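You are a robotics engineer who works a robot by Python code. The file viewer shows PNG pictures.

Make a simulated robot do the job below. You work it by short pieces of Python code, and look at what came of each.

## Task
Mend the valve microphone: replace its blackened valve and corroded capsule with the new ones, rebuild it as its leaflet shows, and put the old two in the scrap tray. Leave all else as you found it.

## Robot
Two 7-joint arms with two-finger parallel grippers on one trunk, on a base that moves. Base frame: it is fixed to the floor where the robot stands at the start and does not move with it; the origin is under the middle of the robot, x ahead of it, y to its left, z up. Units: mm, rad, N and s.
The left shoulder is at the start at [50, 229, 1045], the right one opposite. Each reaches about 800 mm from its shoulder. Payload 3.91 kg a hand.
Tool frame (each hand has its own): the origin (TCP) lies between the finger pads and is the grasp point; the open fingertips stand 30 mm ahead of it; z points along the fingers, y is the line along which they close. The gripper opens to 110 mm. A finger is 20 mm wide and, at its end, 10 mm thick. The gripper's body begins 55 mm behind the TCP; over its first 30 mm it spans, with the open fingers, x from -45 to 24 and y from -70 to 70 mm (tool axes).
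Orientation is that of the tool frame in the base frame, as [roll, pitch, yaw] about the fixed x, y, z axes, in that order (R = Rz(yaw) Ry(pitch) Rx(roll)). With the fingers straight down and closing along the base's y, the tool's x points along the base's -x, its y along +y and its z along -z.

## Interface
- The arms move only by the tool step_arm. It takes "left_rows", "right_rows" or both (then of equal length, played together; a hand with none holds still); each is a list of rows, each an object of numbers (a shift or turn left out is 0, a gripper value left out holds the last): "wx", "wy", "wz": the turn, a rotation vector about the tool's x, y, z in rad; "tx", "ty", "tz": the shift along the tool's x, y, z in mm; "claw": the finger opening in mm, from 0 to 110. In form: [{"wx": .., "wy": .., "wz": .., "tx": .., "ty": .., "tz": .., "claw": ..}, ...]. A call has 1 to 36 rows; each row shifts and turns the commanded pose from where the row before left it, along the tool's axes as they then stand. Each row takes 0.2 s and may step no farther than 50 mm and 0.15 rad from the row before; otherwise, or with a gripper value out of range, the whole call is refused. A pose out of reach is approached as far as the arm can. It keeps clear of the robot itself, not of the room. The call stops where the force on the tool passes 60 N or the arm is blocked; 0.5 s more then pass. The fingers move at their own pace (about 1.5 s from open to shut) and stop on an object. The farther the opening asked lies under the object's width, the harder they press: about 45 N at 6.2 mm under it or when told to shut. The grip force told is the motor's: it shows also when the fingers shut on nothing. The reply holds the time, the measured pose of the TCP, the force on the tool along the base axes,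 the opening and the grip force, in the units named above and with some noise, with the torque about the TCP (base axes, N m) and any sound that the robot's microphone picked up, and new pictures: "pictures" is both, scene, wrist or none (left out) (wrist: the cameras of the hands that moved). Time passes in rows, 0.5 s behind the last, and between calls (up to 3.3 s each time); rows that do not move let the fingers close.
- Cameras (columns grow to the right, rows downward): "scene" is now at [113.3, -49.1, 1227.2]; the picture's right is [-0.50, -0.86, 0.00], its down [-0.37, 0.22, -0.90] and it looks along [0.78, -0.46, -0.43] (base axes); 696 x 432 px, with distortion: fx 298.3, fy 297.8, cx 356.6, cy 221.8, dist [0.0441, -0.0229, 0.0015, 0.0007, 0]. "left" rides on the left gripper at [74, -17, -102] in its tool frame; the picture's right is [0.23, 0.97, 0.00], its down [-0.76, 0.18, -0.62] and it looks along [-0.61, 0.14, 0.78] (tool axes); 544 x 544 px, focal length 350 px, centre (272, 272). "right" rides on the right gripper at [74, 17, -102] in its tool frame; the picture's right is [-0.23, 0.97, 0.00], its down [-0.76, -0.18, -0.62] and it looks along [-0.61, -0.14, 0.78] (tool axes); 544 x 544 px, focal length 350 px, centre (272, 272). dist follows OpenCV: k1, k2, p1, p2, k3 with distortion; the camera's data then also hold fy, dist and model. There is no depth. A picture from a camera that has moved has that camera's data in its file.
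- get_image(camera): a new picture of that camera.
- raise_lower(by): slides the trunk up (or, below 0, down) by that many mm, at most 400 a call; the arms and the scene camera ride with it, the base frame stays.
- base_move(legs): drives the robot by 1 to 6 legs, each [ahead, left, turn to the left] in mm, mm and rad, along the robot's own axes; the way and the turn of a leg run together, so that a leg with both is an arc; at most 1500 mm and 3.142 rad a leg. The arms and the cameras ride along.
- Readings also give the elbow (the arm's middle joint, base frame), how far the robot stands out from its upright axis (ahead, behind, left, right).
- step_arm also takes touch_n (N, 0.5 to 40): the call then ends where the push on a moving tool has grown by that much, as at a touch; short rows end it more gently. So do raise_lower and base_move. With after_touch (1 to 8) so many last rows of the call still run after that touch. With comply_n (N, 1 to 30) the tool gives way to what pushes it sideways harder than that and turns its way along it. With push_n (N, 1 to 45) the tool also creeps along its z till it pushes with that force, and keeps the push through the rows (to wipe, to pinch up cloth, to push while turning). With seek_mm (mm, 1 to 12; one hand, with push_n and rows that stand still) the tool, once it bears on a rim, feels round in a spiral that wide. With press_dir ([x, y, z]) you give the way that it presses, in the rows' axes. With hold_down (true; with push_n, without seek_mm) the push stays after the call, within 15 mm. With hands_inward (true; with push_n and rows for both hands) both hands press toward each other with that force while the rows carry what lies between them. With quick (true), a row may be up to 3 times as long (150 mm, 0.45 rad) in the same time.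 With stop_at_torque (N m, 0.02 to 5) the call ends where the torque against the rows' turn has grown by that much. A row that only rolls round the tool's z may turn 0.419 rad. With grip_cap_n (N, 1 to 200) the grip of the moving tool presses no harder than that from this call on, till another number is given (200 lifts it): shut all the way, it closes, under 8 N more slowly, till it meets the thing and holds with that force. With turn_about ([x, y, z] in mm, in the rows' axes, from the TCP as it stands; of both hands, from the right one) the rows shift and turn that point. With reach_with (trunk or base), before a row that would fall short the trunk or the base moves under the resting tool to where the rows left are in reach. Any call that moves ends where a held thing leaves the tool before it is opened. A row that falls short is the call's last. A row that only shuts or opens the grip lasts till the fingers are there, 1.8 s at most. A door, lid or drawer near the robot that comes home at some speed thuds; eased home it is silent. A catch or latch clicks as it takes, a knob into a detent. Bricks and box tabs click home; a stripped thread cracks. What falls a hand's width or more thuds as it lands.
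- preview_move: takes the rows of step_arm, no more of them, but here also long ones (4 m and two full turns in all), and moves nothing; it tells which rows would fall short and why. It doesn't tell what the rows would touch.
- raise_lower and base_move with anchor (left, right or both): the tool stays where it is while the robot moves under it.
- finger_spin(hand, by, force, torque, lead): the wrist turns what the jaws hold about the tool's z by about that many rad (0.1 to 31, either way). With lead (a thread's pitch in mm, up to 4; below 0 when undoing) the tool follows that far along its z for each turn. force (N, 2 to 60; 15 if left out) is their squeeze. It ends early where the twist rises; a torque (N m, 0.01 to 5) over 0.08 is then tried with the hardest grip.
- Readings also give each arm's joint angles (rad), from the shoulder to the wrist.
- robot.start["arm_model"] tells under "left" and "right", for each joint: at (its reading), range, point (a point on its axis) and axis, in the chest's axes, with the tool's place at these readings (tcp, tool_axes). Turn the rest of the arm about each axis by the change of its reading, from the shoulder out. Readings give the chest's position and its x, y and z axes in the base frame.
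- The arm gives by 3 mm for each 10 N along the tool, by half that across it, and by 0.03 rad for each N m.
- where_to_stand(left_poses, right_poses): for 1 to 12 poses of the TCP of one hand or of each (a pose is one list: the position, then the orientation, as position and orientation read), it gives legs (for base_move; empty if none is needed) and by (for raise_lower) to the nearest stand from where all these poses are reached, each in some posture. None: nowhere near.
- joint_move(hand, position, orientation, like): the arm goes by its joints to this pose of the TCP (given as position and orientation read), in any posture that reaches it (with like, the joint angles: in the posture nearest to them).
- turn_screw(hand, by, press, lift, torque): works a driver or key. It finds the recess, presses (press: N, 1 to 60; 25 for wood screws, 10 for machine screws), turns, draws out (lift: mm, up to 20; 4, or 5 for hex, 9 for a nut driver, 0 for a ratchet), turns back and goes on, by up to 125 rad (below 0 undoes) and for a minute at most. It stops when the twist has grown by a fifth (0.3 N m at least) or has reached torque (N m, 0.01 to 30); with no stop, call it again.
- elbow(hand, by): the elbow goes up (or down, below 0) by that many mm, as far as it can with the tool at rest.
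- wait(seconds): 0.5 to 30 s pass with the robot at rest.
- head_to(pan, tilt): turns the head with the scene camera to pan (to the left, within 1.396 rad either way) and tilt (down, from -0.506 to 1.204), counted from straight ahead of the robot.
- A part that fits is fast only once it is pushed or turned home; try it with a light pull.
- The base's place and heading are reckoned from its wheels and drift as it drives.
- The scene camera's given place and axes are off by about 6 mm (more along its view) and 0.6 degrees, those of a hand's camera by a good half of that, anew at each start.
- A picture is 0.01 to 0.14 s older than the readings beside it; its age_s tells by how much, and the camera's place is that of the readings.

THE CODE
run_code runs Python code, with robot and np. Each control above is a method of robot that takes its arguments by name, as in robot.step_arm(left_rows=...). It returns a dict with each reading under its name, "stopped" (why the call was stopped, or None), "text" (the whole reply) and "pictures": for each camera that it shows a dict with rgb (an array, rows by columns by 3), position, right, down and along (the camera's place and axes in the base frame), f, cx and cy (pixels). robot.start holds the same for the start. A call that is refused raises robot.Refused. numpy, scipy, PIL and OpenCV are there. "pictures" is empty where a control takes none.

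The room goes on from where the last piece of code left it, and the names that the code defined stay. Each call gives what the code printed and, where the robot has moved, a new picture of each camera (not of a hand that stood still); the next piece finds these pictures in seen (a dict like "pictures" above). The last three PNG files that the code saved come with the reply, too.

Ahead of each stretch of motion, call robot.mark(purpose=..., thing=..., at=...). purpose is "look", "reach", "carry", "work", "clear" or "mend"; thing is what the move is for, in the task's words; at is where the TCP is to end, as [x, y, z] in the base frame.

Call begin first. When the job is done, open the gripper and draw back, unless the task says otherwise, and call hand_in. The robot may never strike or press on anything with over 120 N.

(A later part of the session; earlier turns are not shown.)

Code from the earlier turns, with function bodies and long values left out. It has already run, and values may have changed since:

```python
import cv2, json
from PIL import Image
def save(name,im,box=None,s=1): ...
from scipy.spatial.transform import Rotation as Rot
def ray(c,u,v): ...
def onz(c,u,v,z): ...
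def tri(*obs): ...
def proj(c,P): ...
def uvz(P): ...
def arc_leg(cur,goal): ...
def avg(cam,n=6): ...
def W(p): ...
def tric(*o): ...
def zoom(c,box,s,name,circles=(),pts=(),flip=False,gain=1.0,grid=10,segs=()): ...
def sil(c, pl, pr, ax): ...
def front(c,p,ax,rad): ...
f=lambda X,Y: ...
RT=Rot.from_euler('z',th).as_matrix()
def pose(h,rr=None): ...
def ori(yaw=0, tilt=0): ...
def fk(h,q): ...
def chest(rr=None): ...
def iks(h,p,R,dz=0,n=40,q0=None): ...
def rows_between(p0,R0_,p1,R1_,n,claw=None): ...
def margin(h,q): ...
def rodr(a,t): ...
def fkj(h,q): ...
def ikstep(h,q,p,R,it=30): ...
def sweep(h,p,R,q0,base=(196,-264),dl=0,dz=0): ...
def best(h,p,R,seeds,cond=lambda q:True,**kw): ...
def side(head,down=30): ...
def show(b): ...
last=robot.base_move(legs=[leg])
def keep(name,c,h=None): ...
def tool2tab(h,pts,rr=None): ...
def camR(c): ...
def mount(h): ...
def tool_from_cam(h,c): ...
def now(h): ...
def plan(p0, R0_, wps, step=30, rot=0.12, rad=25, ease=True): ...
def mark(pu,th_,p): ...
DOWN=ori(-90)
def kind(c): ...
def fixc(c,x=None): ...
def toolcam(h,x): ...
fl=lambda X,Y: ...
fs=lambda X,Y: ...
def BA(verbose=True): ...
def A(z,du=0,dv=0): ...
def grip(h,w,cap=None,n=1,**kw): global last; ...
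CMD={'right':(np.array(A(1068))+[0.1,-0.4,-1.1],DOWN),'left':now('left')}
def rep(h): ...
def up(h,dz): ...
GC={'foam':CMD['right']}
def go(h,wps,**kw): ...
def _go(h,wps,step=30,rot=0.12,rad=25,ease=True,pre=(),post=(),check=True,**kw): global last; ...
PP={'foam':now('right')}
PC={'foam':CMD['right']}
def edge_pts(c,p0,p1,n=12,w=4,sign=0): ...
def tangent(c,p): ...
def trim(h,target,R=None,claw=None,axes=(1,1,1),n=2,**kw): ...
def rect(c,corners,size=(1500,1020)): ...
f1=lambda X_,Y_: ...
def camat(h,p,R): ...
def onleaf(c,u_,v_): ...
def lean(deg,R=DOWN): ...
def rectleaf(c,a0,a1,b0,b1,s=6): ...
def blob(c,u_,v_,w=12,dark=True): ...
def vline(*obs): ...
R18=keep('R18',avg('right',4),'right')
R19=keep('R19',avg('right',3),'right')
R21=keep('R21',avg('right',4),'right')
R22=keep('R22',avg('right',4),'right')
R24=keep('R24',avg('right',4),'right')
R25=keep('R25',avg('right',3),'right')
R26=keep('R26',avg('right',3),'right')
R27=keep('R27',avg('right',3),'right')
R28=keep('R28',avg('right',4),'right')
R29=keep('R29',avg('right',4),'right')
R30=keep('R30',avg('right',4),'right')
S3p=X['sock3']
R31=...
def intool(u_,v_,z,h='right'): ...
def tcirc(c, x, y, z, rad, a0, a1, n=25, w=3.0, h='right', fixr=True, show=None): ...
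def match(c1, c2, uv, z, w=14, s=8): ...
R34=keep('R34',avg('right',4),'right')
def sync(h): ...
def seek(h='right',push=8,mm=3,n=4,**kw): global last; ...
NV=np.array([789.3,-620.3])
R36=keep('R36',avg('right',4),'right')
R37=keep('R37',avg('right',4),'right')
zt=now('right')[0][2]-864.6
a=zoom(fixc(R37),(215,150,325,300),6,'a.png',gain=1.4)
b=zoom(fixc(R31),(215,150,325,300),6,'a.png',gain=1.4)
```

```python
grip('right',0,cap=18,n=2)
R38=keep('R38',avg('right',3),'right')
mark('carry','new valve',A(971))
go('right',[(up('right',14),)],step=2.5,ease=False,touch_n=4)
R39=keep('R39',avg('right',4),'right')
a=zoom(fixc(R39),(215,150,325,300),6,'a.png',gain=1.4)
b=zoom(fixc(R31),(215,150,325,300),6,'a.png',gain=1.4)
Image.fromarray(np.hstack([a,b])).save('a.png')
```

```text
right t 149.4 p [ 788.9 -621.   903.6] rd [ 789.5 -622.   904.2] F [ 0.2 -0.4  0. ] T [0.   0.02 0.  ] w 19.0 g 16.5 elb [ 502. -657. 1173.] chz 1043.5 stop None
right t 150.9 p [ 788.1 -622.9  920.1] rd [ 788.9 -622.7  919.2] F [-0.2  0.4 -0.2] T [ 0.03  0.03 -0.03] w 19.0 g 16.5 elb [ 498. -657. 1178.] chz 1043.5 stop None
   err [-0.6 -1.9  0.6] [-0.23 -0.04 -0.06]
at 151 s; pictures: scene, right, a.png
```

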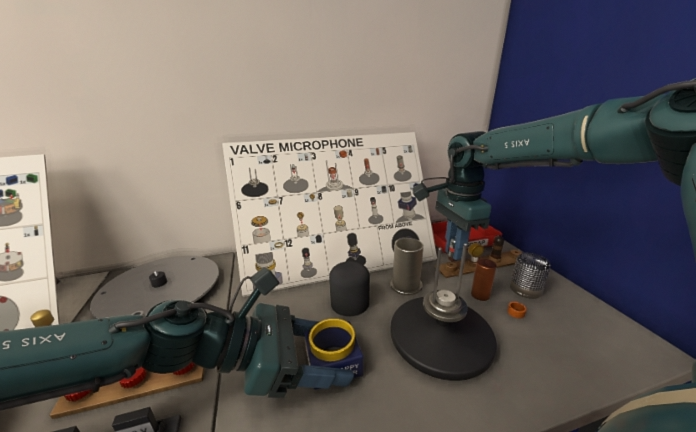

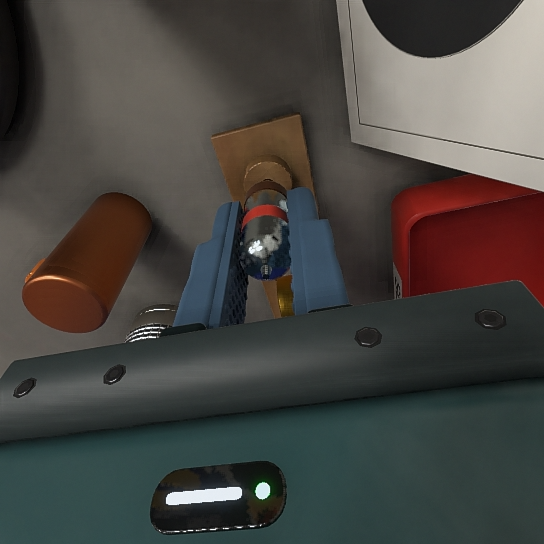

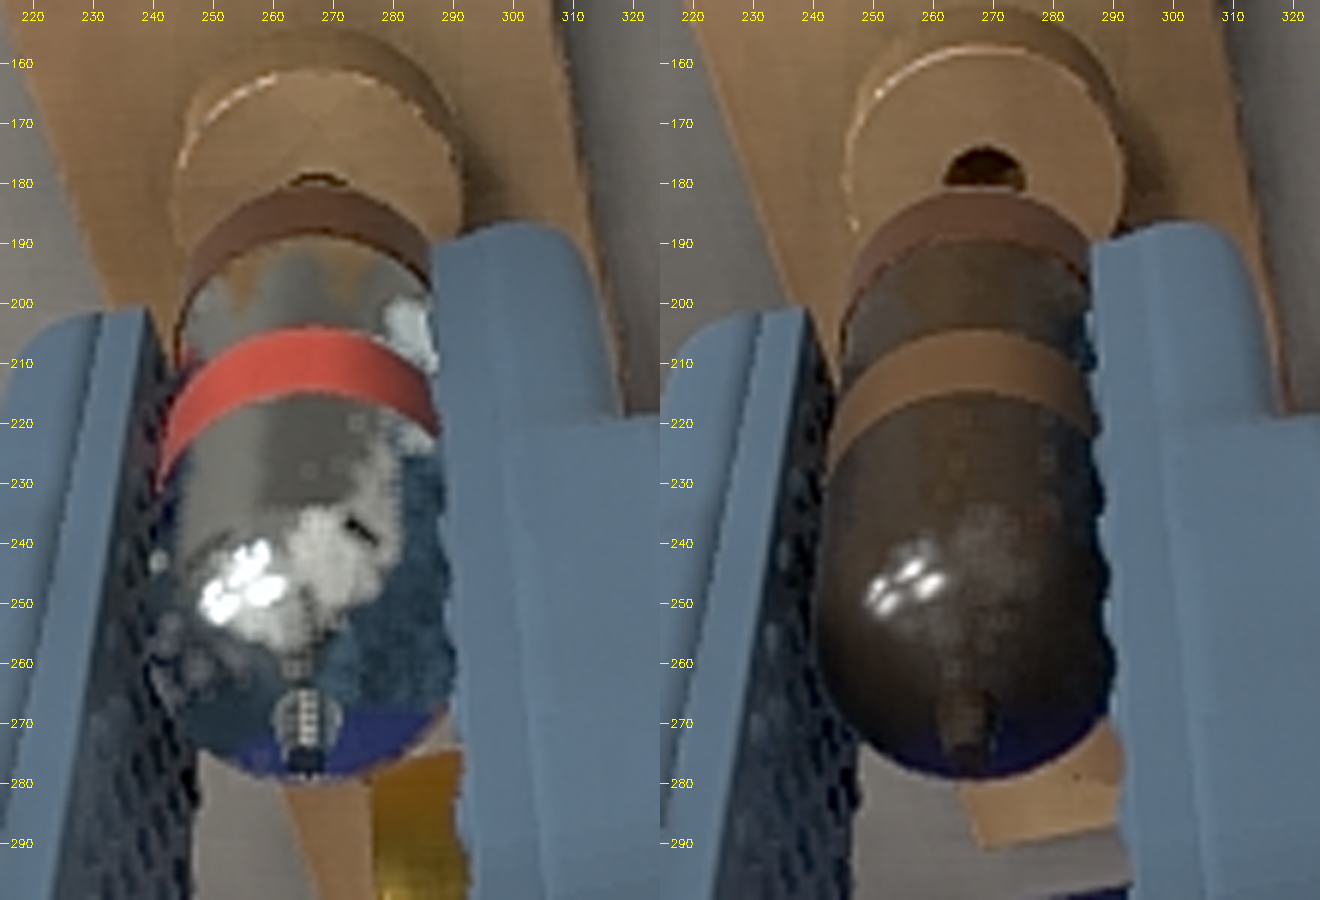

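```python
g=GC['valve'][0]
go('right',[((788.7,-621,1060),),((g[0],g[1]-0.3,1080),),((g[0],g[1]-0.3,984),)],step=26,rad=30)
R40=keep('R40',avg('right',4),'right')
def gray(c): return cv2.cvtColor(c['rgb'],cv2.COLOR_RGB2GRAY).astype(np.float32)
def relcam(c,P):
    # camera with its measured axes, placed so that the TCP is at P (table frame)
    return camat('right',P,tool_from_cam('right',c)[1])
def register(c,ref,Pref,patches,P0=None,fixz=False):
    # TCP place of picture c in the frame in which ref was taken at Pref; patches: (points in table frame)
    fr=relcam(ref,Pref);gr=cv2.GaussianBlur(gray(ref),(0,0),0.8);gc=cv2.GaussianBlur(gray(c),(0,0),0.8)
    def samp(g_,f,Q):
        q=proj(f,Q@RT.T).astype(np.float32);v=cv2.remap(g_,q[None,:,0],q[None,:,1],cv2.INTER_CUBIC)[0];v=np.log(v.clip(5,None));return (v-v.mean())/v.std()
    T=[samp(gr,fr,Q) for Q in patches];Rc=tool_from_cam('right',c)[1]
    P0=tool_from_cam('right',c)[0] if P0 is None else np.array(P0,float)
    def cost(P):
        f=camat('right',P,Rc);return [float((samp(gc,f,Q)*t).mean()) for Q,t in zip(patches,T)]
    from scipy.optimize import minimize
    best_=max((P0+[a,b,z_] for a in np.arange(-3,3.1,1) for b in np.arange(-3,3.1,1) for z_ in ((0,) if fixz else (-1.5,0,1.5))),key=lambda P:sum(cost(P)))
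    k=2 if fixz else 3
    o_=minimize(lambda d:-sum(cost(best_+np.r_[d,np.zeros(3-k)])),np.zeros(k),method='Nelder-Mead',options=dict(initial_simplex=np.vstack([np.zeros(k),0.6*np.eye(k)]),xatol=0.02,fatol=1e-4))
    P=best_+np.r_[o_.x,np.zeros(3-k)];return P,np.round(cost(P),2)
def annulus(cx,cy,z,r0,r1,arcs,d=0.5):
    out=[]
    for a0,a1 in arcs:
        for r_ in np.arange(r0,r1+.01,d):
            for a in np.radians(np.arange(a0,a1,np.degrees(1.0/r_))): out.append((cx+r_*np.cos(a),cy+r_*np.sin(a),z))
    return np.array(out)
def disc(P,r_,d=0.25):
    g_=np.arange(-r_,r_+.01,d);return np.array([(P[0]+a,P[1]+b,P[2]) for a in g_ for b in g_ if a*a+b*b<=r_*r_])
PREF=np.array([632.0,-503.6,970.9])
tipL=uvz(onz(relcam(R29,PREF),242.8,294,1012.6));print(tipL)
PATCH=[annulus(631.8,-502.2,914,29.5,34,[(35,150)]),annulus(631.8,-502.2,921,20.5,25,[(45,75),(108,140)]),disc(tipL,3.2)]
for c in (R30,R28,R24,R25,R26,R22,R19,R18,R40):
    P,q=register(c,R29,PREF,PATCH);print(c['name'],P.round(1),q,'cam',tool_from_cam('right',c)[0].round(1),'rd',c['tool'][0].round(1))
zoom(relcam(R40,P),(205,100,335,300),5.5,'a.png',gain=1.4,circles=[(631.8,-502.2,914,32),(631.8,-502.2,930,13.3)],pts=[tipL]);
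```

```text
right t 155.1 p [ 630.4 -503.5  982. ] rd [ 630.3 -504.9  982.2] F [0.1 0.5 0.1] T [-0.02 -0.01  0.  ] w 19.0 g 16.4 elb [ 401. -693. 1224.] chz 1044.5 stop None
   err [-1.4 -0.7 -2. ] [-0.22 -0.03  0.04]
[ 630.896 -484.121 1012.6  ]
R30 [ 632.1 -503.5  971.9] [0.98 0.99 0.98] cam [ 632.3 -502.5  972.7] rd [ 631.5 -502.5  972.5]
R28 [ 630.3 -504.4  970.6] [0.98 0.99 0.63] cam [ 629.6 -502.6  970. ] rd [ 629.7 -503.   970.7]
R24 [ 631.5 -503.5  963.4] [0.98 0.99 0.73] cam [ 630.8 -503.2  963.9] rd [ 629.9 -502.9  964.2]
R25 [ 631.4 -503.1  968.3] [0.98 0.99 0.7 ] cam [ 631.  -502.1  968.6] rd [ 632.7 -502.5  970.1]
R26 [ 631.5 -501.6 1023.8] [0.96 0.96 0.39] cam [ 631.  -501.9 1022.6] rd [ 630.8 -502.  1020.9]
R22 [ 634.2 -501.6 1021.1] [0.96 0.96 0.78] cam [ 633.  -501.3 1021. ] rd [ 633.4 -502.2 1019.1]
R19 [ 631.6 -503.5  983.5] [0.98 0.98 0.82] cam [ 630.8 -502.9  984.2] rd [ 630.7 -503.8  984.4]
R18 [ 633.3 -504.  1036.2] [0.96 0.96 0.78] cam [ 633.2 -503.  1034.7] rd [ 633.6 -504.  1034.6]
R40 [ 630.5 -505.2  981.6] [0.98 0.99 0.83] cam [ 630.4 -503.5  982. ] rd [ 630.3 -504.9  982.2]
Traceback (most recent call last):
  File "code70", line 36, in <module>
    zoom(relcam(R40,P),(205,100,335,300),5.5,'a.png',gain=1.4,circles=[(631.8,-502.2,914,32),(631.8,-502.2,930,13.3)],pts=[tipL]);
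    ~~~~^^^^^^^^^^^^^^^^^^^^^^^^^^^^^^^^^^^^^^^^^^^^^^^^^^^^^^^^^^^^^^^^^^^^^^^^^^^^^^^^^^^^^^^^^^^^^^^^^^^^^^^^^^^^^^^^^^^^^^^^^
  File "code7", line 16, in zoom
    im=c['rgb'][y0:y1,x0:x1].astype(np.float32)
       ~^^^^^^^
KeyError: 'rgb'
at 155 s; pictures: scene, right
```

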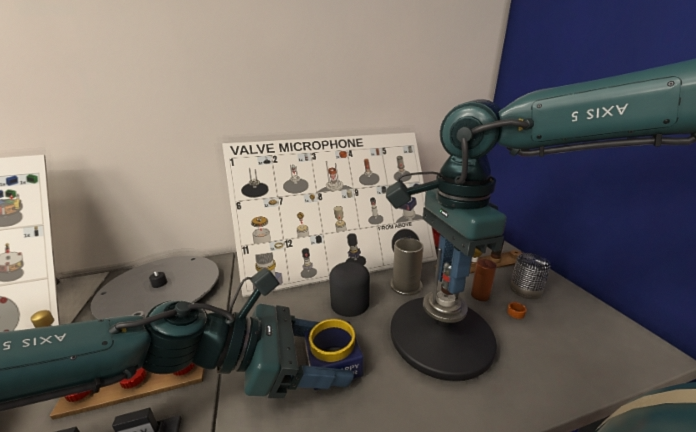

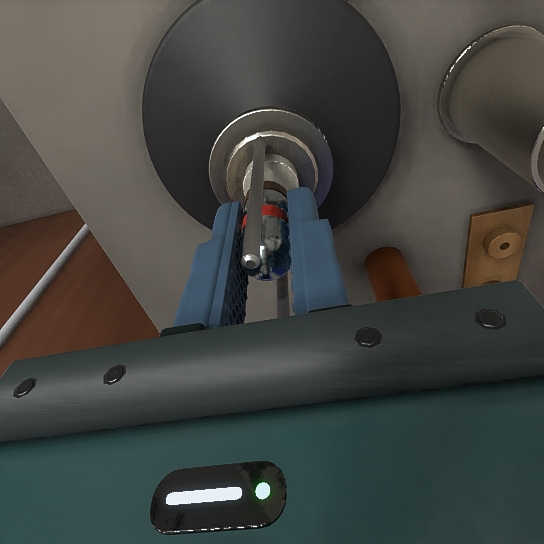

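```python
def relcam(c,P):
    d=camat('right',P,tool_from_cam('right',c)[1]);d['rgb']=c['rgb'];return d
PATCH[2]=disc(tipL,2.1,0.15)
def where(c=None,**kw):
    c=c or keep('tmp',avg('right',3),'right');P,q=register(c,R29,PREF,PATCH,**kw);print('   at',P.round(1),q,'cmd',CMD['right'][0].round(1));return P
P=where(R40)
d=(PREF-P)*[0.75,0.75,0]
go('right',[(CMD['right'][0]+d+[0,0,-2.0],)],step=1.3,ease=False,touch_n=3,check=False)
P=where()
```

```text
at [ 630.4 -505.2  981.5] [0.98 0.99 0.99] cmd [ 631.8 -502.8  984. ]
right t 156.0 p [ 631.4 -503.5  981.3] rd [ 631.9 -503.4  980.3] F [-0.1 -0.3 -0.6] T [-0.01  0.    0.  ] w 19.0 g 16.8 elb [ 404. -694. 1225.] chz 1044.5 stop None
   err [-1.6 -1.9 -0.7] [-0.14 -0.14  0.01]
   at [ 632.2 -504.3  979.7] [0.98 0.99 0.99] cmd [ 633.  -501.6  982. ]
at 156 s; pictures: scene
```

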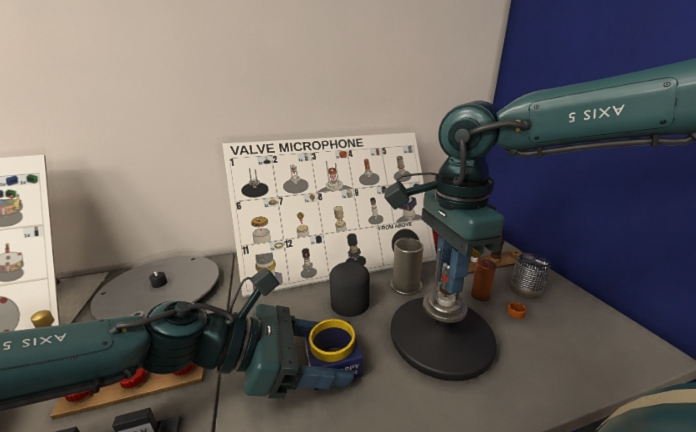

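```python
mark('work','new valve',A(971))
c=CMD['right'][0]+[-0.1,0.7,0]
go('right',[(c+[0,0,-0.4],),(c+[0,0,-12],)],step=1.2,rad=0.3,ease=False,touch_n=4,check=False)
P=where()
```

```text
right t 157.7 p [ 630.9 -500.7  977.1] rd [ 631.1 -500.8  976.9] F [ 0.9 -0.2  0.5] T [ 0.01 -0.    0.  ] w 19.0 g 17.1 elb [ 406. -690. 1226.] chz 1044.5 stop stopped in row 6 (right hand): the force on the tool changed by as much as was asked; the commanded pose now lies on the row's line, as far along as the tool got
   > stopped in row 6 (right hand): the force on the tool changed by as much as was asked; the commanded pose now lies on the row's line, as far along as the tool got
   at [ 631.9 -502.6  976.9] [0.99 0.98 0.99] cmd [ 632.9 -500.9  977.1]
at 158 s; pictures: scene, right
```

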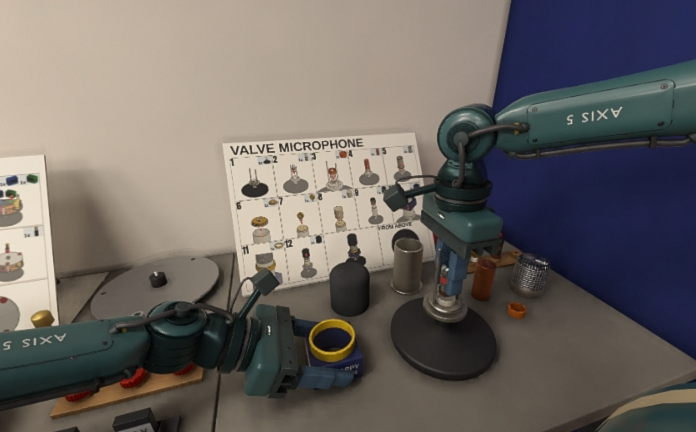

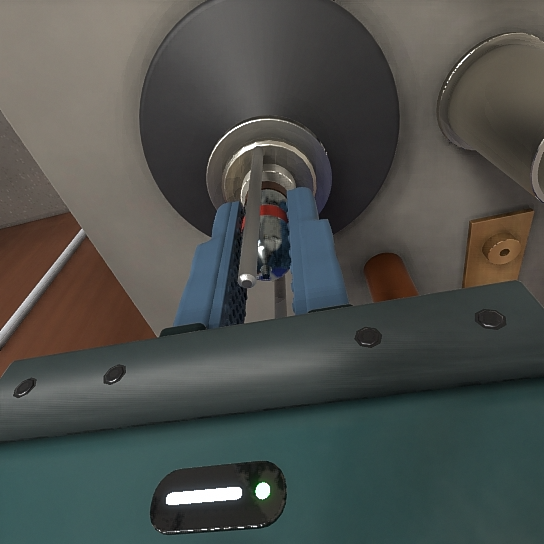

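```python
seek(push=12,mm=2)
R41=keep('R41',avg('right',4),'right');P=where(R41)
a=zoom(fixc(R29),(205,110,335,310),5.5,'a.png',gain=1.7)
b=zoom(fixc(R41),(205,110,335,310),5.5,'a.png',gain=1.7)
Image.fromarray(np.hstack([a,b])).save('a.png')
```

```text
right t 164.9 p [ 632.  -502.8  969.7] rd [ 632.9 -502.4  970.7] F [-0.9  0.5 -0.2] T [ 0.04  0.1  -0.01] w 19.0 g 16.6 elb [ 408. -694. 1221.] chz 1044.2 stop stopped in row 4 (right hand): it sank and bears again, or is held from two sides; the commanded pose is now the measured one
   > the right tool went since the first touch: [0.5, -1.8, -7.3]
   > heard: snap
   > stopped in row 4 (right hand): it sank and bears again, or is held from two sides; the commanded pose is now the measured one
   rot err [ 0.03 -0.3  -0.19]
   at [ 631.9 -504.2  969.5] [0.98 0.99 0.99] cmd [ 632.5 -502.6  970.2]
at 165 s; pictures: scene, right, a.png
```

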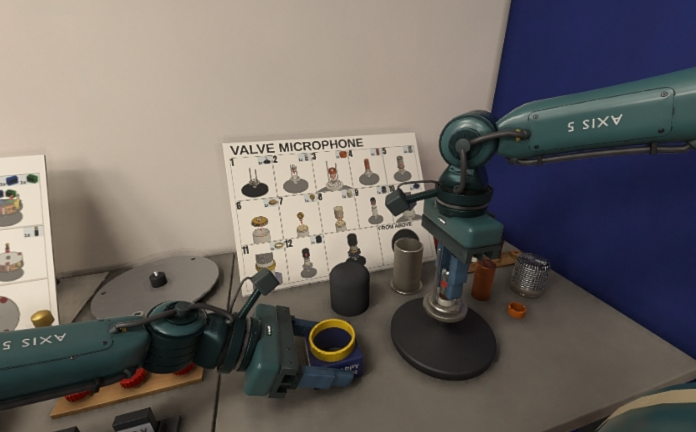

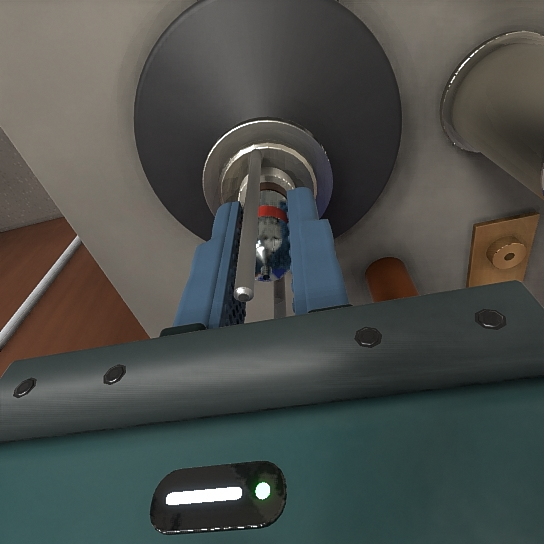

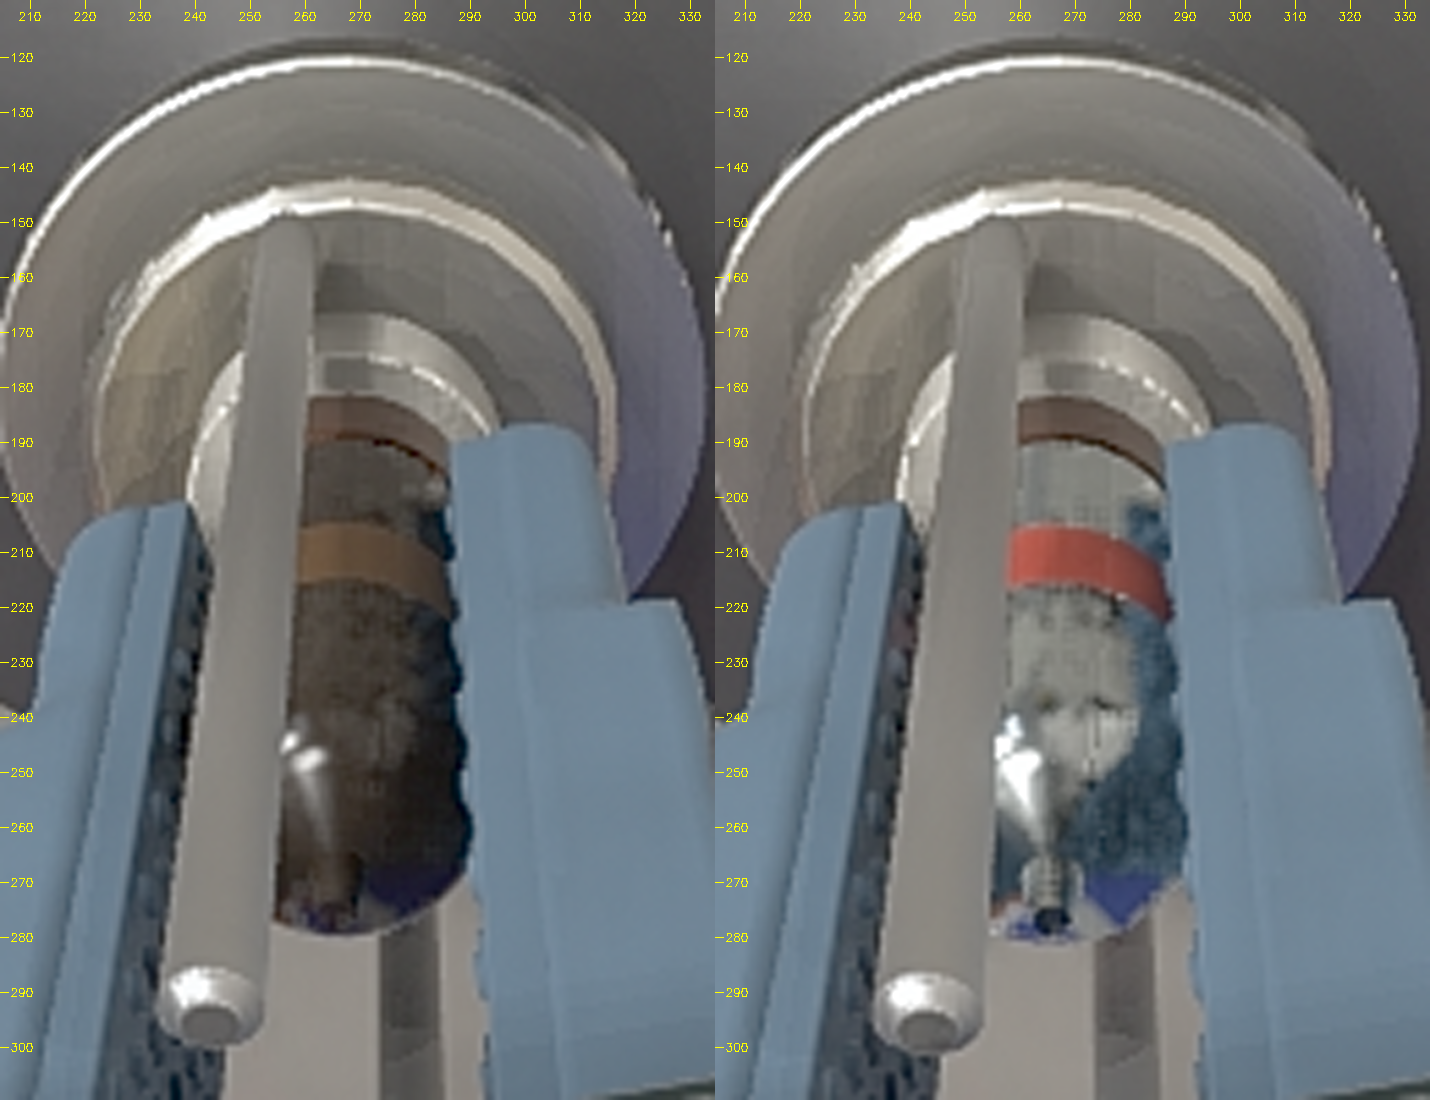

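```python
def tug(h='right',n=2.5,d=4.0):
    z0=now(h)[0][2]
    go(h,[(up(h,d),)],step=0.5,ease=False,touch_n=n,check=False);print('   rose',round(now(h)[0][2]-z0,1))
    return bool(last['stopped']) and 'pop' not in last['text']
ok=tug();print(ok);P=where()
```

```text
right t 166.2 p [ 632.  -502.7  969.6] rd [ 632.9 -502.4  970.7] F [-2.9  0.8 -0.1] T [ 0.06  0.15 -0.03] w 19.0 g 17.1 elb [ 407. -694. 1219.] chz 1044.5 stop stopped in row 4 (right hand): the force on the tool changed by as much as was asked; the commanded pose now lies on the row's line, as far along as the tool got
   > stopped in row 4 (right hand): the force on the tool changed by as much as was asked; the commanded pose now lies on the row's line, as far along as the tool got
   rose -0.1
True
   at [ 631.9 -504.2  969.5] [0.98 0.99 0.99] cmd [ 632.5 -502.6  969.6]
at 166 s; pictures: scene
```

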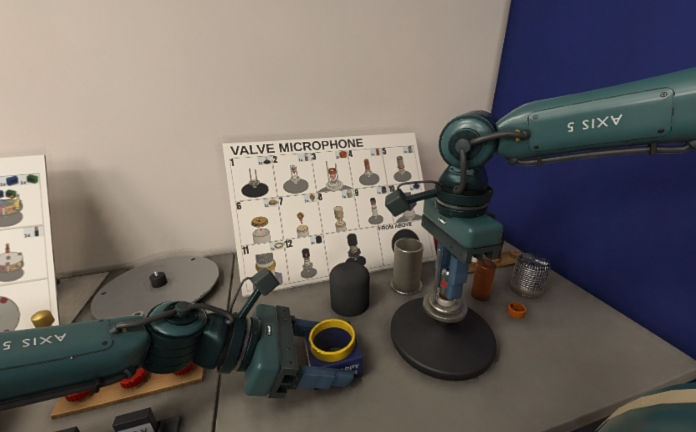

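```python
mark('clear','new valve',A(1060))
grip('right',36)
pc=PC['damper'][0]
mark('reach','damper ring',pc)
go('right',[((*CMD['right'][0][:2],1062),DOWN),((pc[0],pc[1],1062),DOWN,38),(pc+[0,0,0.3],DOWN,38)],step=26,rad=25)
R42=keep('R42',avg('right',3),'right')
def ringpos(c): return tcirc(c,0.7,-0.2,20.5,13.2,100,260,w=2.5),tcirc(c,0.7,-0.2,33.8,13.2,-50,50,w=2.5)
print(ringpos(R24),ringpos(R26),ringpos(R27),ringpos(R42))
a=zoom(fixc(R27),(215,160,325,280),6,'a.png',gain=1.4)
b=zoom(fixc(R42),(215,160,325,280),6,'a.png',gain=1.4)
Image.fromarray(np.hstack([a,b])).save('a.png')
```

```text
right t 167.0 p [ 633.  -502.1  970.3] rd [ 633.3 -504.   969.6] F [-0.4  0.8  0.4] T [0.01 0.02 0.01] w 35.7 g 0.2 elb [ 407. -694. 1219.] chz 1044.5 stop None
right t 171.1 p [ 642.9 -654.8  884.2] rd [ 641.2 -655.2  883.9] F [ 0.7  0.2 -1.1] T [ 0.02 -0.04  0.  ] w 38.0 g 0.1 elb [ 360. -757. 1119.] chz 1044.5 stop None
   err [0.9 0.2 0.8] [-0.13 -0.28  0.32]
(array([ 0.85,  0.41, 13.2 ,  0.51]), array([ 0.58, -0.41, 13.2 ,  0.16])) (array([-0.18, -0.28, 13.2 ,  0.11]), array([ 0.65, -0.33, 13.2 ,  0.08])) (array([-0.02, -0.29, 13.2 ,  0.09]), array([ 0.49, -0.35, 13.2 ,  0.04])) (array([ 0.1 , -0.45, 13.2 ,  0.05]), array([ 0.34, -0.45, 13.2 ,  0.06]))
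at 171 s; pictures: scene, right, a.png
```

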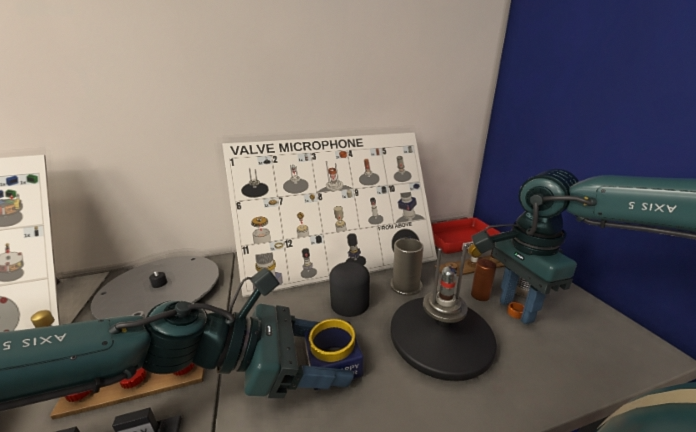

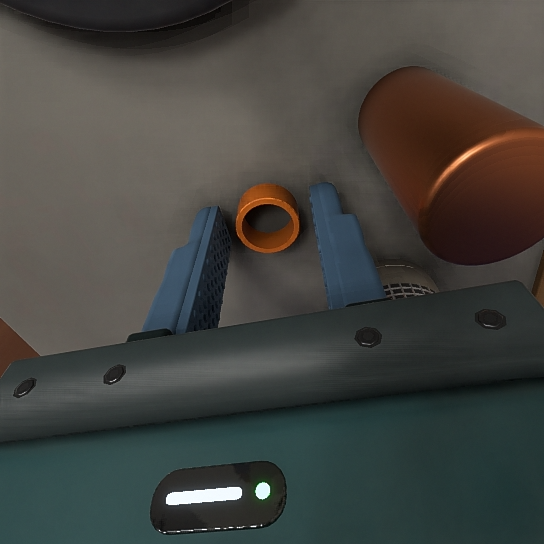

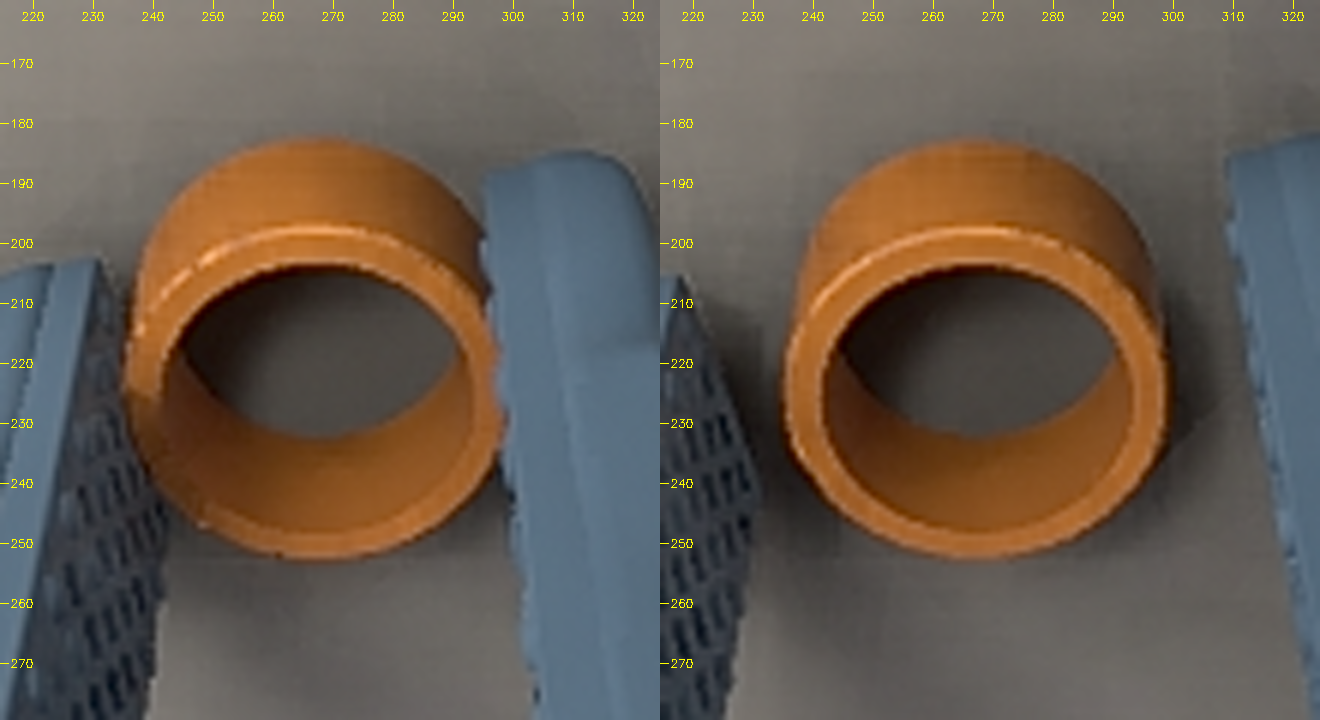

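```python
grip('right',0,cap=10,n=1)
TG={'damper':where(R24),'shield':where(R19)}
TG['damper'][0]+=0.3
mark('carry','damper ring',TG['damper'])
g=TG['damper']+[0,0.6,0]
go('right',[((pc[0],pc[1],1072),),((g[0],g[1],1072),),((g[0],g[1],1014),)],step=26,rad=25)
P=where()
```

```text
right t 172.4 p [ 644.2 -655.5  884.2] rd [ 643.5 -656.4  884.3] F [-0.5  0.   0.1] T [ 0.03  0.04 -0.01] w 26.4 g 11.9 elb [ 366. -759. 1115.] chz 1044.5 stop None
   at [ 631.4 -503.6  963.2] [0.98 0.98 0.96] cmd [ 642.  -655.   883.4]
   at [ 631.5 -503.5  983.5] [0.98 0.98 0.98] cmd [ 642.  -655.   883.4]
right t 176.3 p [ 630.2 -502.9 1014.8] rd [ 631.4 -503.5 1014.8] F [ 0.3 -1.2  0.3] T [ 0.03 -0.02 -0.01] w 26.4 g 12.4 elb [ 398. -692. 1228.] chz 1044.2 stop None
   err [-1.5  0.1  0.8] [-0.13 -0.27  0.31]
   at [ 631.3 -504.  1015.5] [0.97 0.97 0.96] cmd [ 631.7 -503.  1014. ]
at 176 s; pictures: scene, right
```

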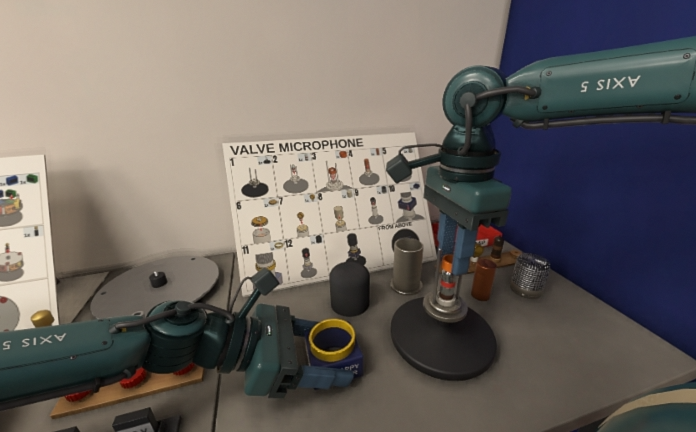

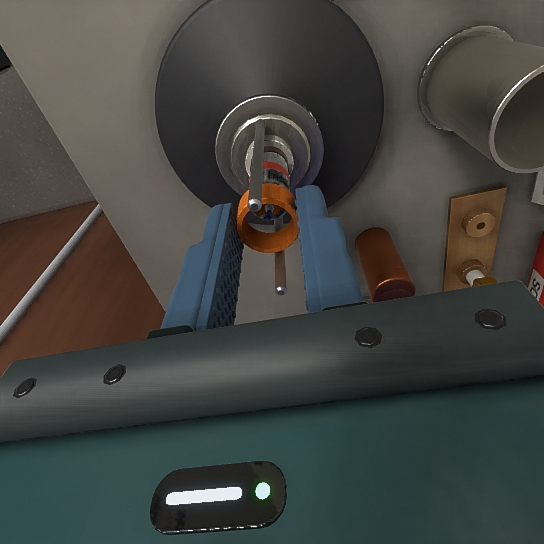

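```python
c=CMD['right'][0]+[0.3,0.3,0]
go('right',[(c+[0,0,-2],),((c[0],c[1],968),)],step=3.5,rad=1,ease=False,touch_n=5)
P=where()
if not last['stopped']:
    go('right',[(up('right',-8),)],step=1.2,ease=False,touch_n=3,check=False)
    R43=keep('R43',avg('right',3),'right');P=where(R43)
    a=zoom(fixc(R24),(215,150,325,330),6,'a.png',gain=1.5)
    b=zoom(fixc(R43),(215,150,325,330),6,'a.png',gain=1.5)
    Image.fromarray(np.hstack([a,b])).save('a.png')
```

```text
right t 179.2 p [ 631.8 -502.9  980. ] rd [ 631.3 -502.6  979.6] F [ 1.4  3.4 -2.2] T [ 0.07 -0.03 -0.04] w 26.4 g 12.1 elb [ 403. -698. 1220.] chz 1044.1 stop stopped in row 12 (right hand): the force on the tool changed by as much as was asked; the commanded pose now lies on the row's line, as far along as the tool got
   > stopped in row 12 (right hand): the force on the tool changed by as much as was asked; the commanded pose now lies on the row's line, as far along as the tool got
   at [ 631.9 -504.   979.3] [0.98 0.98 0.99] cmd [ 632.  -502.7  980. ]
at 179 s; pictures: scene, right
```

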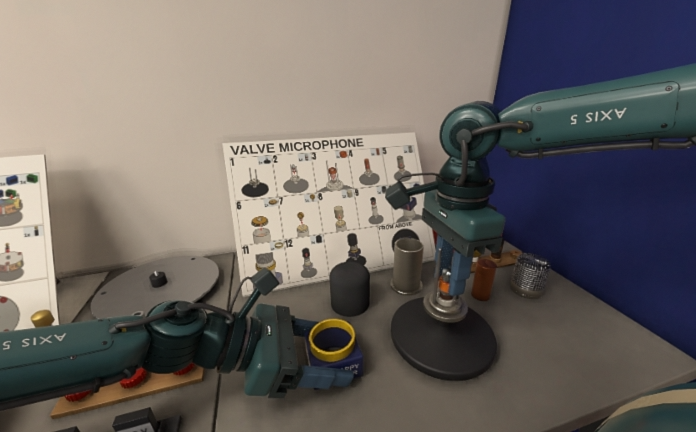

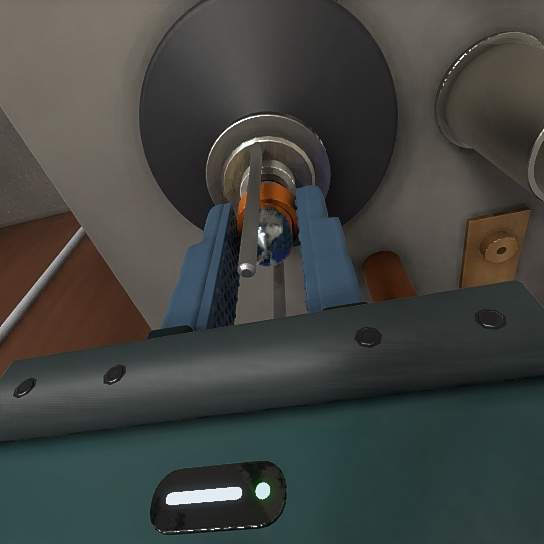

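```python
c=CMD['right'][0]+[0.3,1.0,0]
go('right',[(c+[0,0,-0.3],),((c[0],c[1],960),)],step=1.6,rad=0.4,ease=False,touch_n=4,check=False)
R43=keep('R43',avg('right',3),'right');P=where(R43)
a=zoom(fixc(R24),(215,150,325,330),6,'a.png',gain=1.5)
b=zoom(fixc(R43),(215,150,325,330),6,'a.png',gain=1.5)
Image.fromarray(np.hstack([a,b])).save('a.png')
```

```text
right t 181.5 p [ 632.4 -503.1  970.8] rd [ 631.9 -502.5  972. ] F [ 0.3 -0.2 -0.6] T [0.04 0.02 0.  ] w 26.4 g 11.8 elb [ 409. -700. 1215.] chz 1044.1 stop stopped in row 9 (right hand): the force on the tool changed by as much as was asked; the commanded pose now lies on the row's line, as far along as the tool got
   > stopped in row 9 (right hand): the force on the tool changed by as much as was asked; the commanded pose now lies on the row's line, as far along as the tool got
   at [ 632.1 -503.5  971.2] [0.98 0.99 0.99] cmd [ 632.3 -501.7  970.8]
at 182 s; pictures: scene, right, a.png
```

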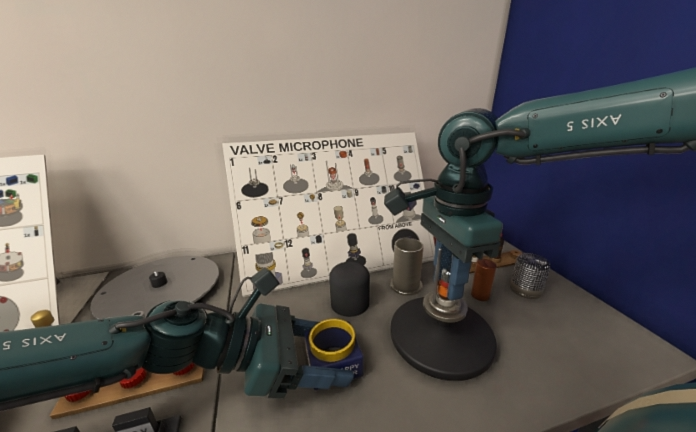

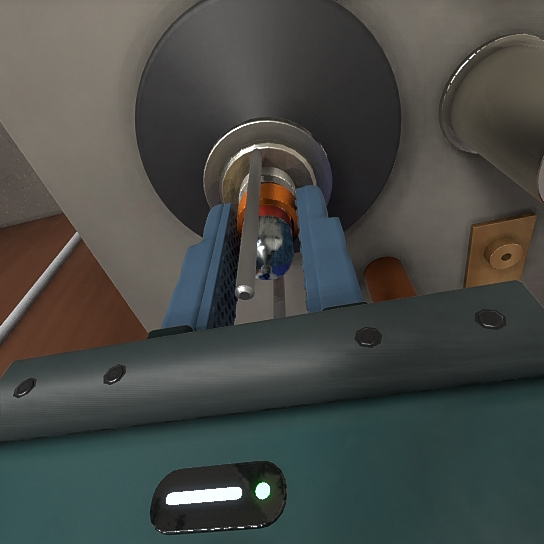

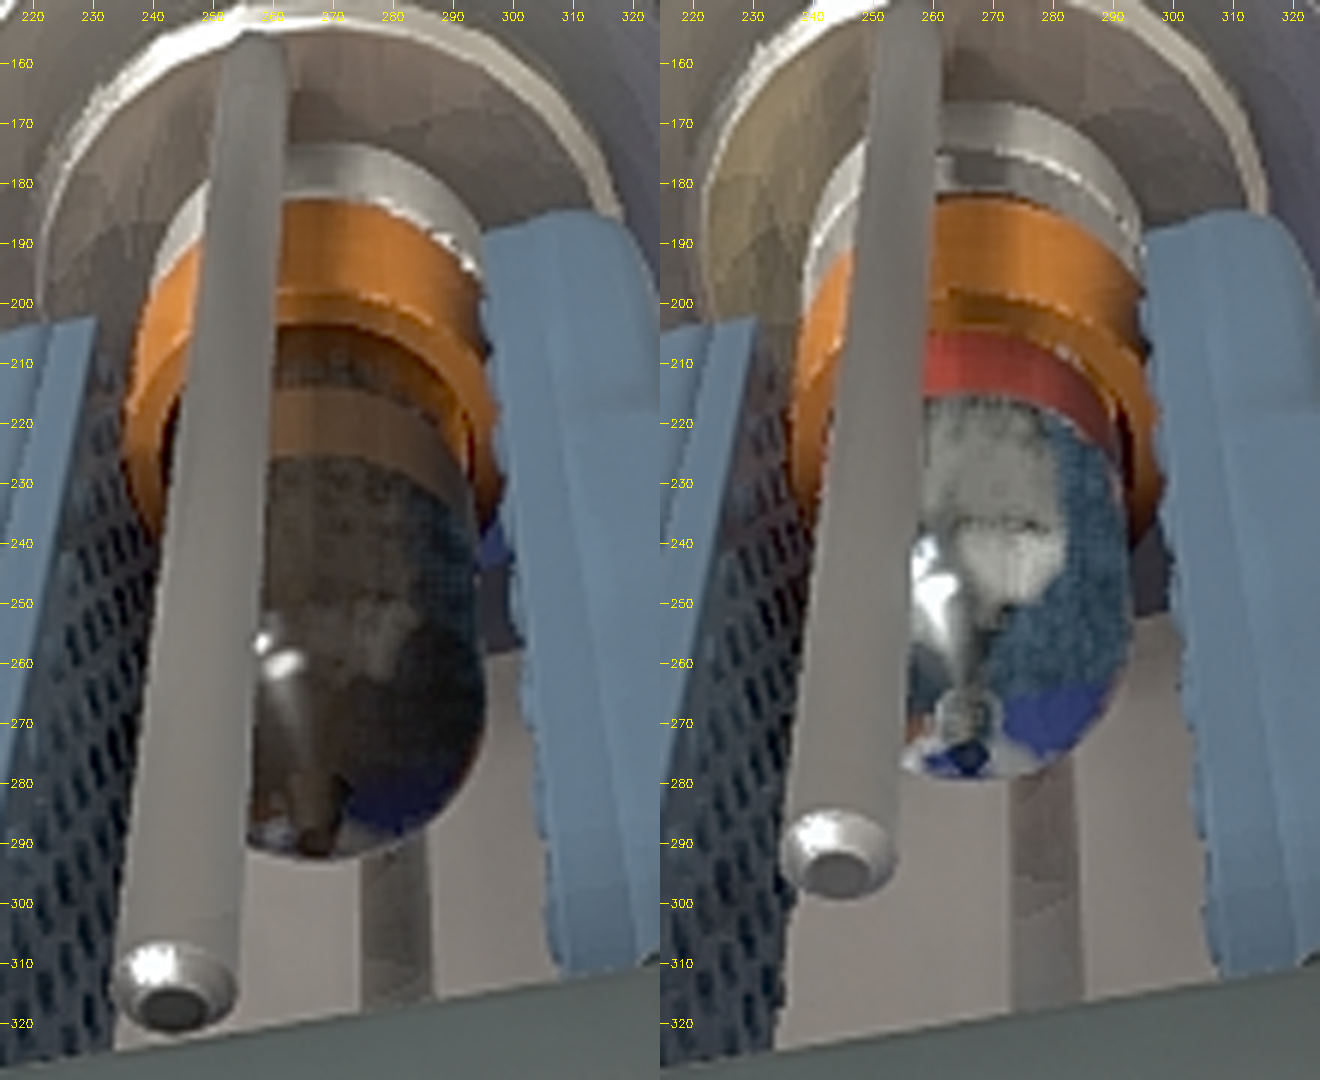

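```python
c=CMD['right'][0]+[-0.2,0.6,0]
go('right',[(c+[0,0,0.4],),((c[0],c[1],960),)],step=1.2,rad=0.3,ease=False,touch_n=4,check=False)
R44=keep('R44',avg('right',3),'right');P=where(R44)
a=zoom(fixc(R24),(215,150,325,330),6,'a.png',gain=1.5)
b=zoom(fixc(R44),(215,150,325,330),6,'a.png',gain=1.5)
Image.fromarray(np.hstack([a,b])).save('a.png')
```

```text
right t 183.9 p [ 632.2 -503.1  965.1] rd [ 630.9 -502.2  964.2] F [-0.   0.3 -0.5] T [-0.01  0.01  0.02] w 26.4 g 12.1 elb [ 409. -694. 1216.] chz 1044.1 stop stopped in row 10 (right hand): the force on the tool changed by as much as was asked; the commanded pose now lies on the row's line, as far along as the tool got
   > stopped in row 10 (right hand): the force on the tool changed by as much as was asked; the commanded pose now lies on the row's line, as far along as the tool got
   at [ 631.5 -503.4  963.6] [0.99 0.98 0.95] cmd [ 632.1 -501.1  965.1]
at 184 s; pictures: scene, right, a.png
```

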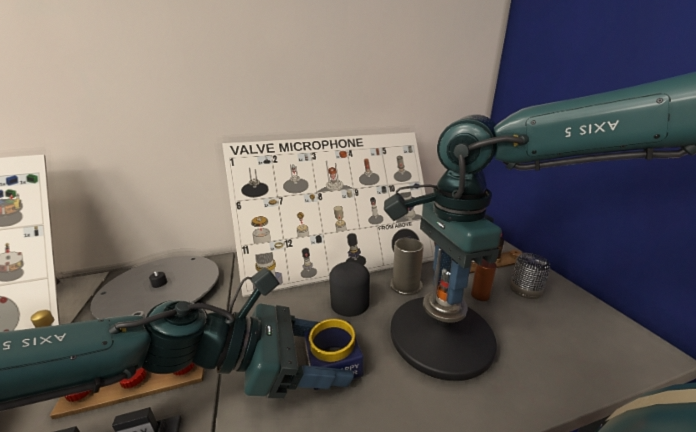

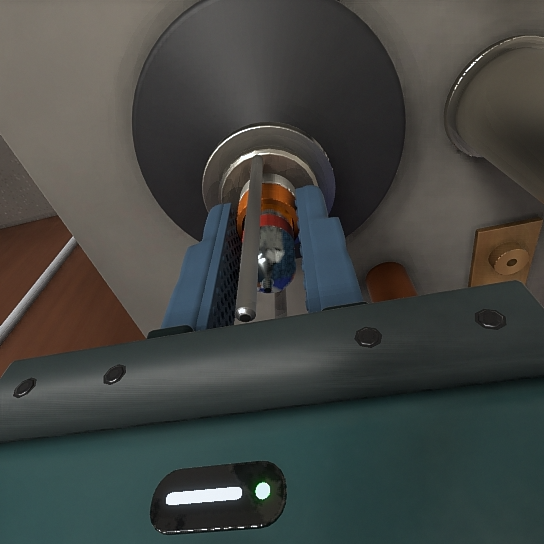

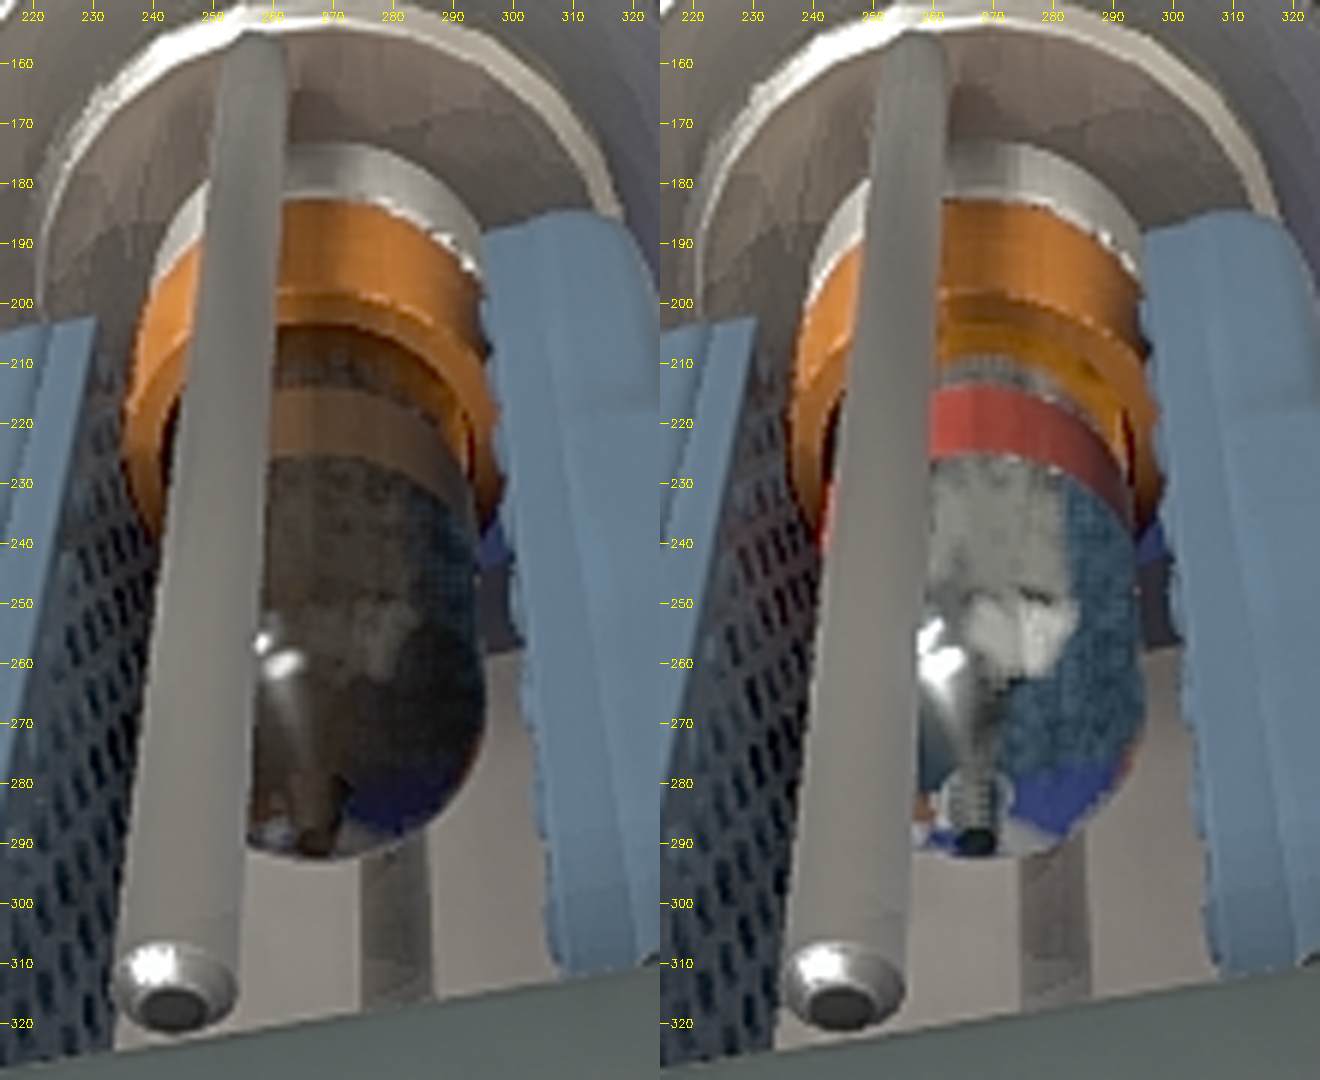

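```python
def fixrot(h,k=1.0):
    p,R=CMD[h];w=Rot.from_matrix(now(h)[1]@R.T).as_rotvec();print('   rot off',np.degrees(w).round(2));CMD[h]=(p,Rot.from_rotvec(k*w).as_matrix()@R)
mark('clear','damper ring',A(1060))
grip('right',38)
fixrot('right',0.8)
pc=PC['shield'][0]+[0,0.6,0]
mark('reach','valve shield',pc)
go('right',[((*CMD['right'][0][:2],1062),DOWN),((pc[0],pc[1],1062),DOWN,46),(pc,DOWN,46)],step=26,rad=25)
R45=keep('R45',avg('right',3),'right')
def shpos(c): return tcirc(c,0.8,-0.2,-6.5,16.6,115,245,w=2.5),tcirc(c,0.8,-0.2,62.3,16.6,-50,50,w=2.5)
print(shpos(R21),shpos(R45))
a=zoom(fixc(R21),(205,140,335,310),5.5,'a.png',gain=1.4)
b=zoom(fixc(R45),(205,140,335,310),5.5,'a.png',gain=1.4)
Image.fromarray(np.hstack([a,b])).save('a.png')
```

```text
right t 184.5 p [ 632.2 -503.   965. ] rd [ 630.9 -502.2  964.2] F [-0.1 -0.6  0.7] T [ 0.01 -0.01 -0.01] w 38.5 g 0.1 elb [ 409. -694. 1216.] chz 1044.1 stop None
   rot off [-0.17 -0.26  0.49]
right t 188.3 p [ 696.6 -629.5  913. ] rd [ 696.9 -629.2  912.9] F [-1.   0.4 -0.1] T [-0.01  0.01 -0.01] w 46.3 g 0.0 elb [ 415. -726. 1156.] chz 1044.2 stop None
   err [-3.4 -2.1  1.1] [-0.06 -0.45 -0.24]
(array([-0.81, -0.64, 16.6 ,  0.03]), array([ 0.82, -0.32, 16.6 ,  0.05])) (array([ 1.26,  3.53, 16.6 ,  0.06]), array([ 2.43,  3.37, 16.6 ,  0.03]))
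at 188 s; pictures: scene, right, a.png
```

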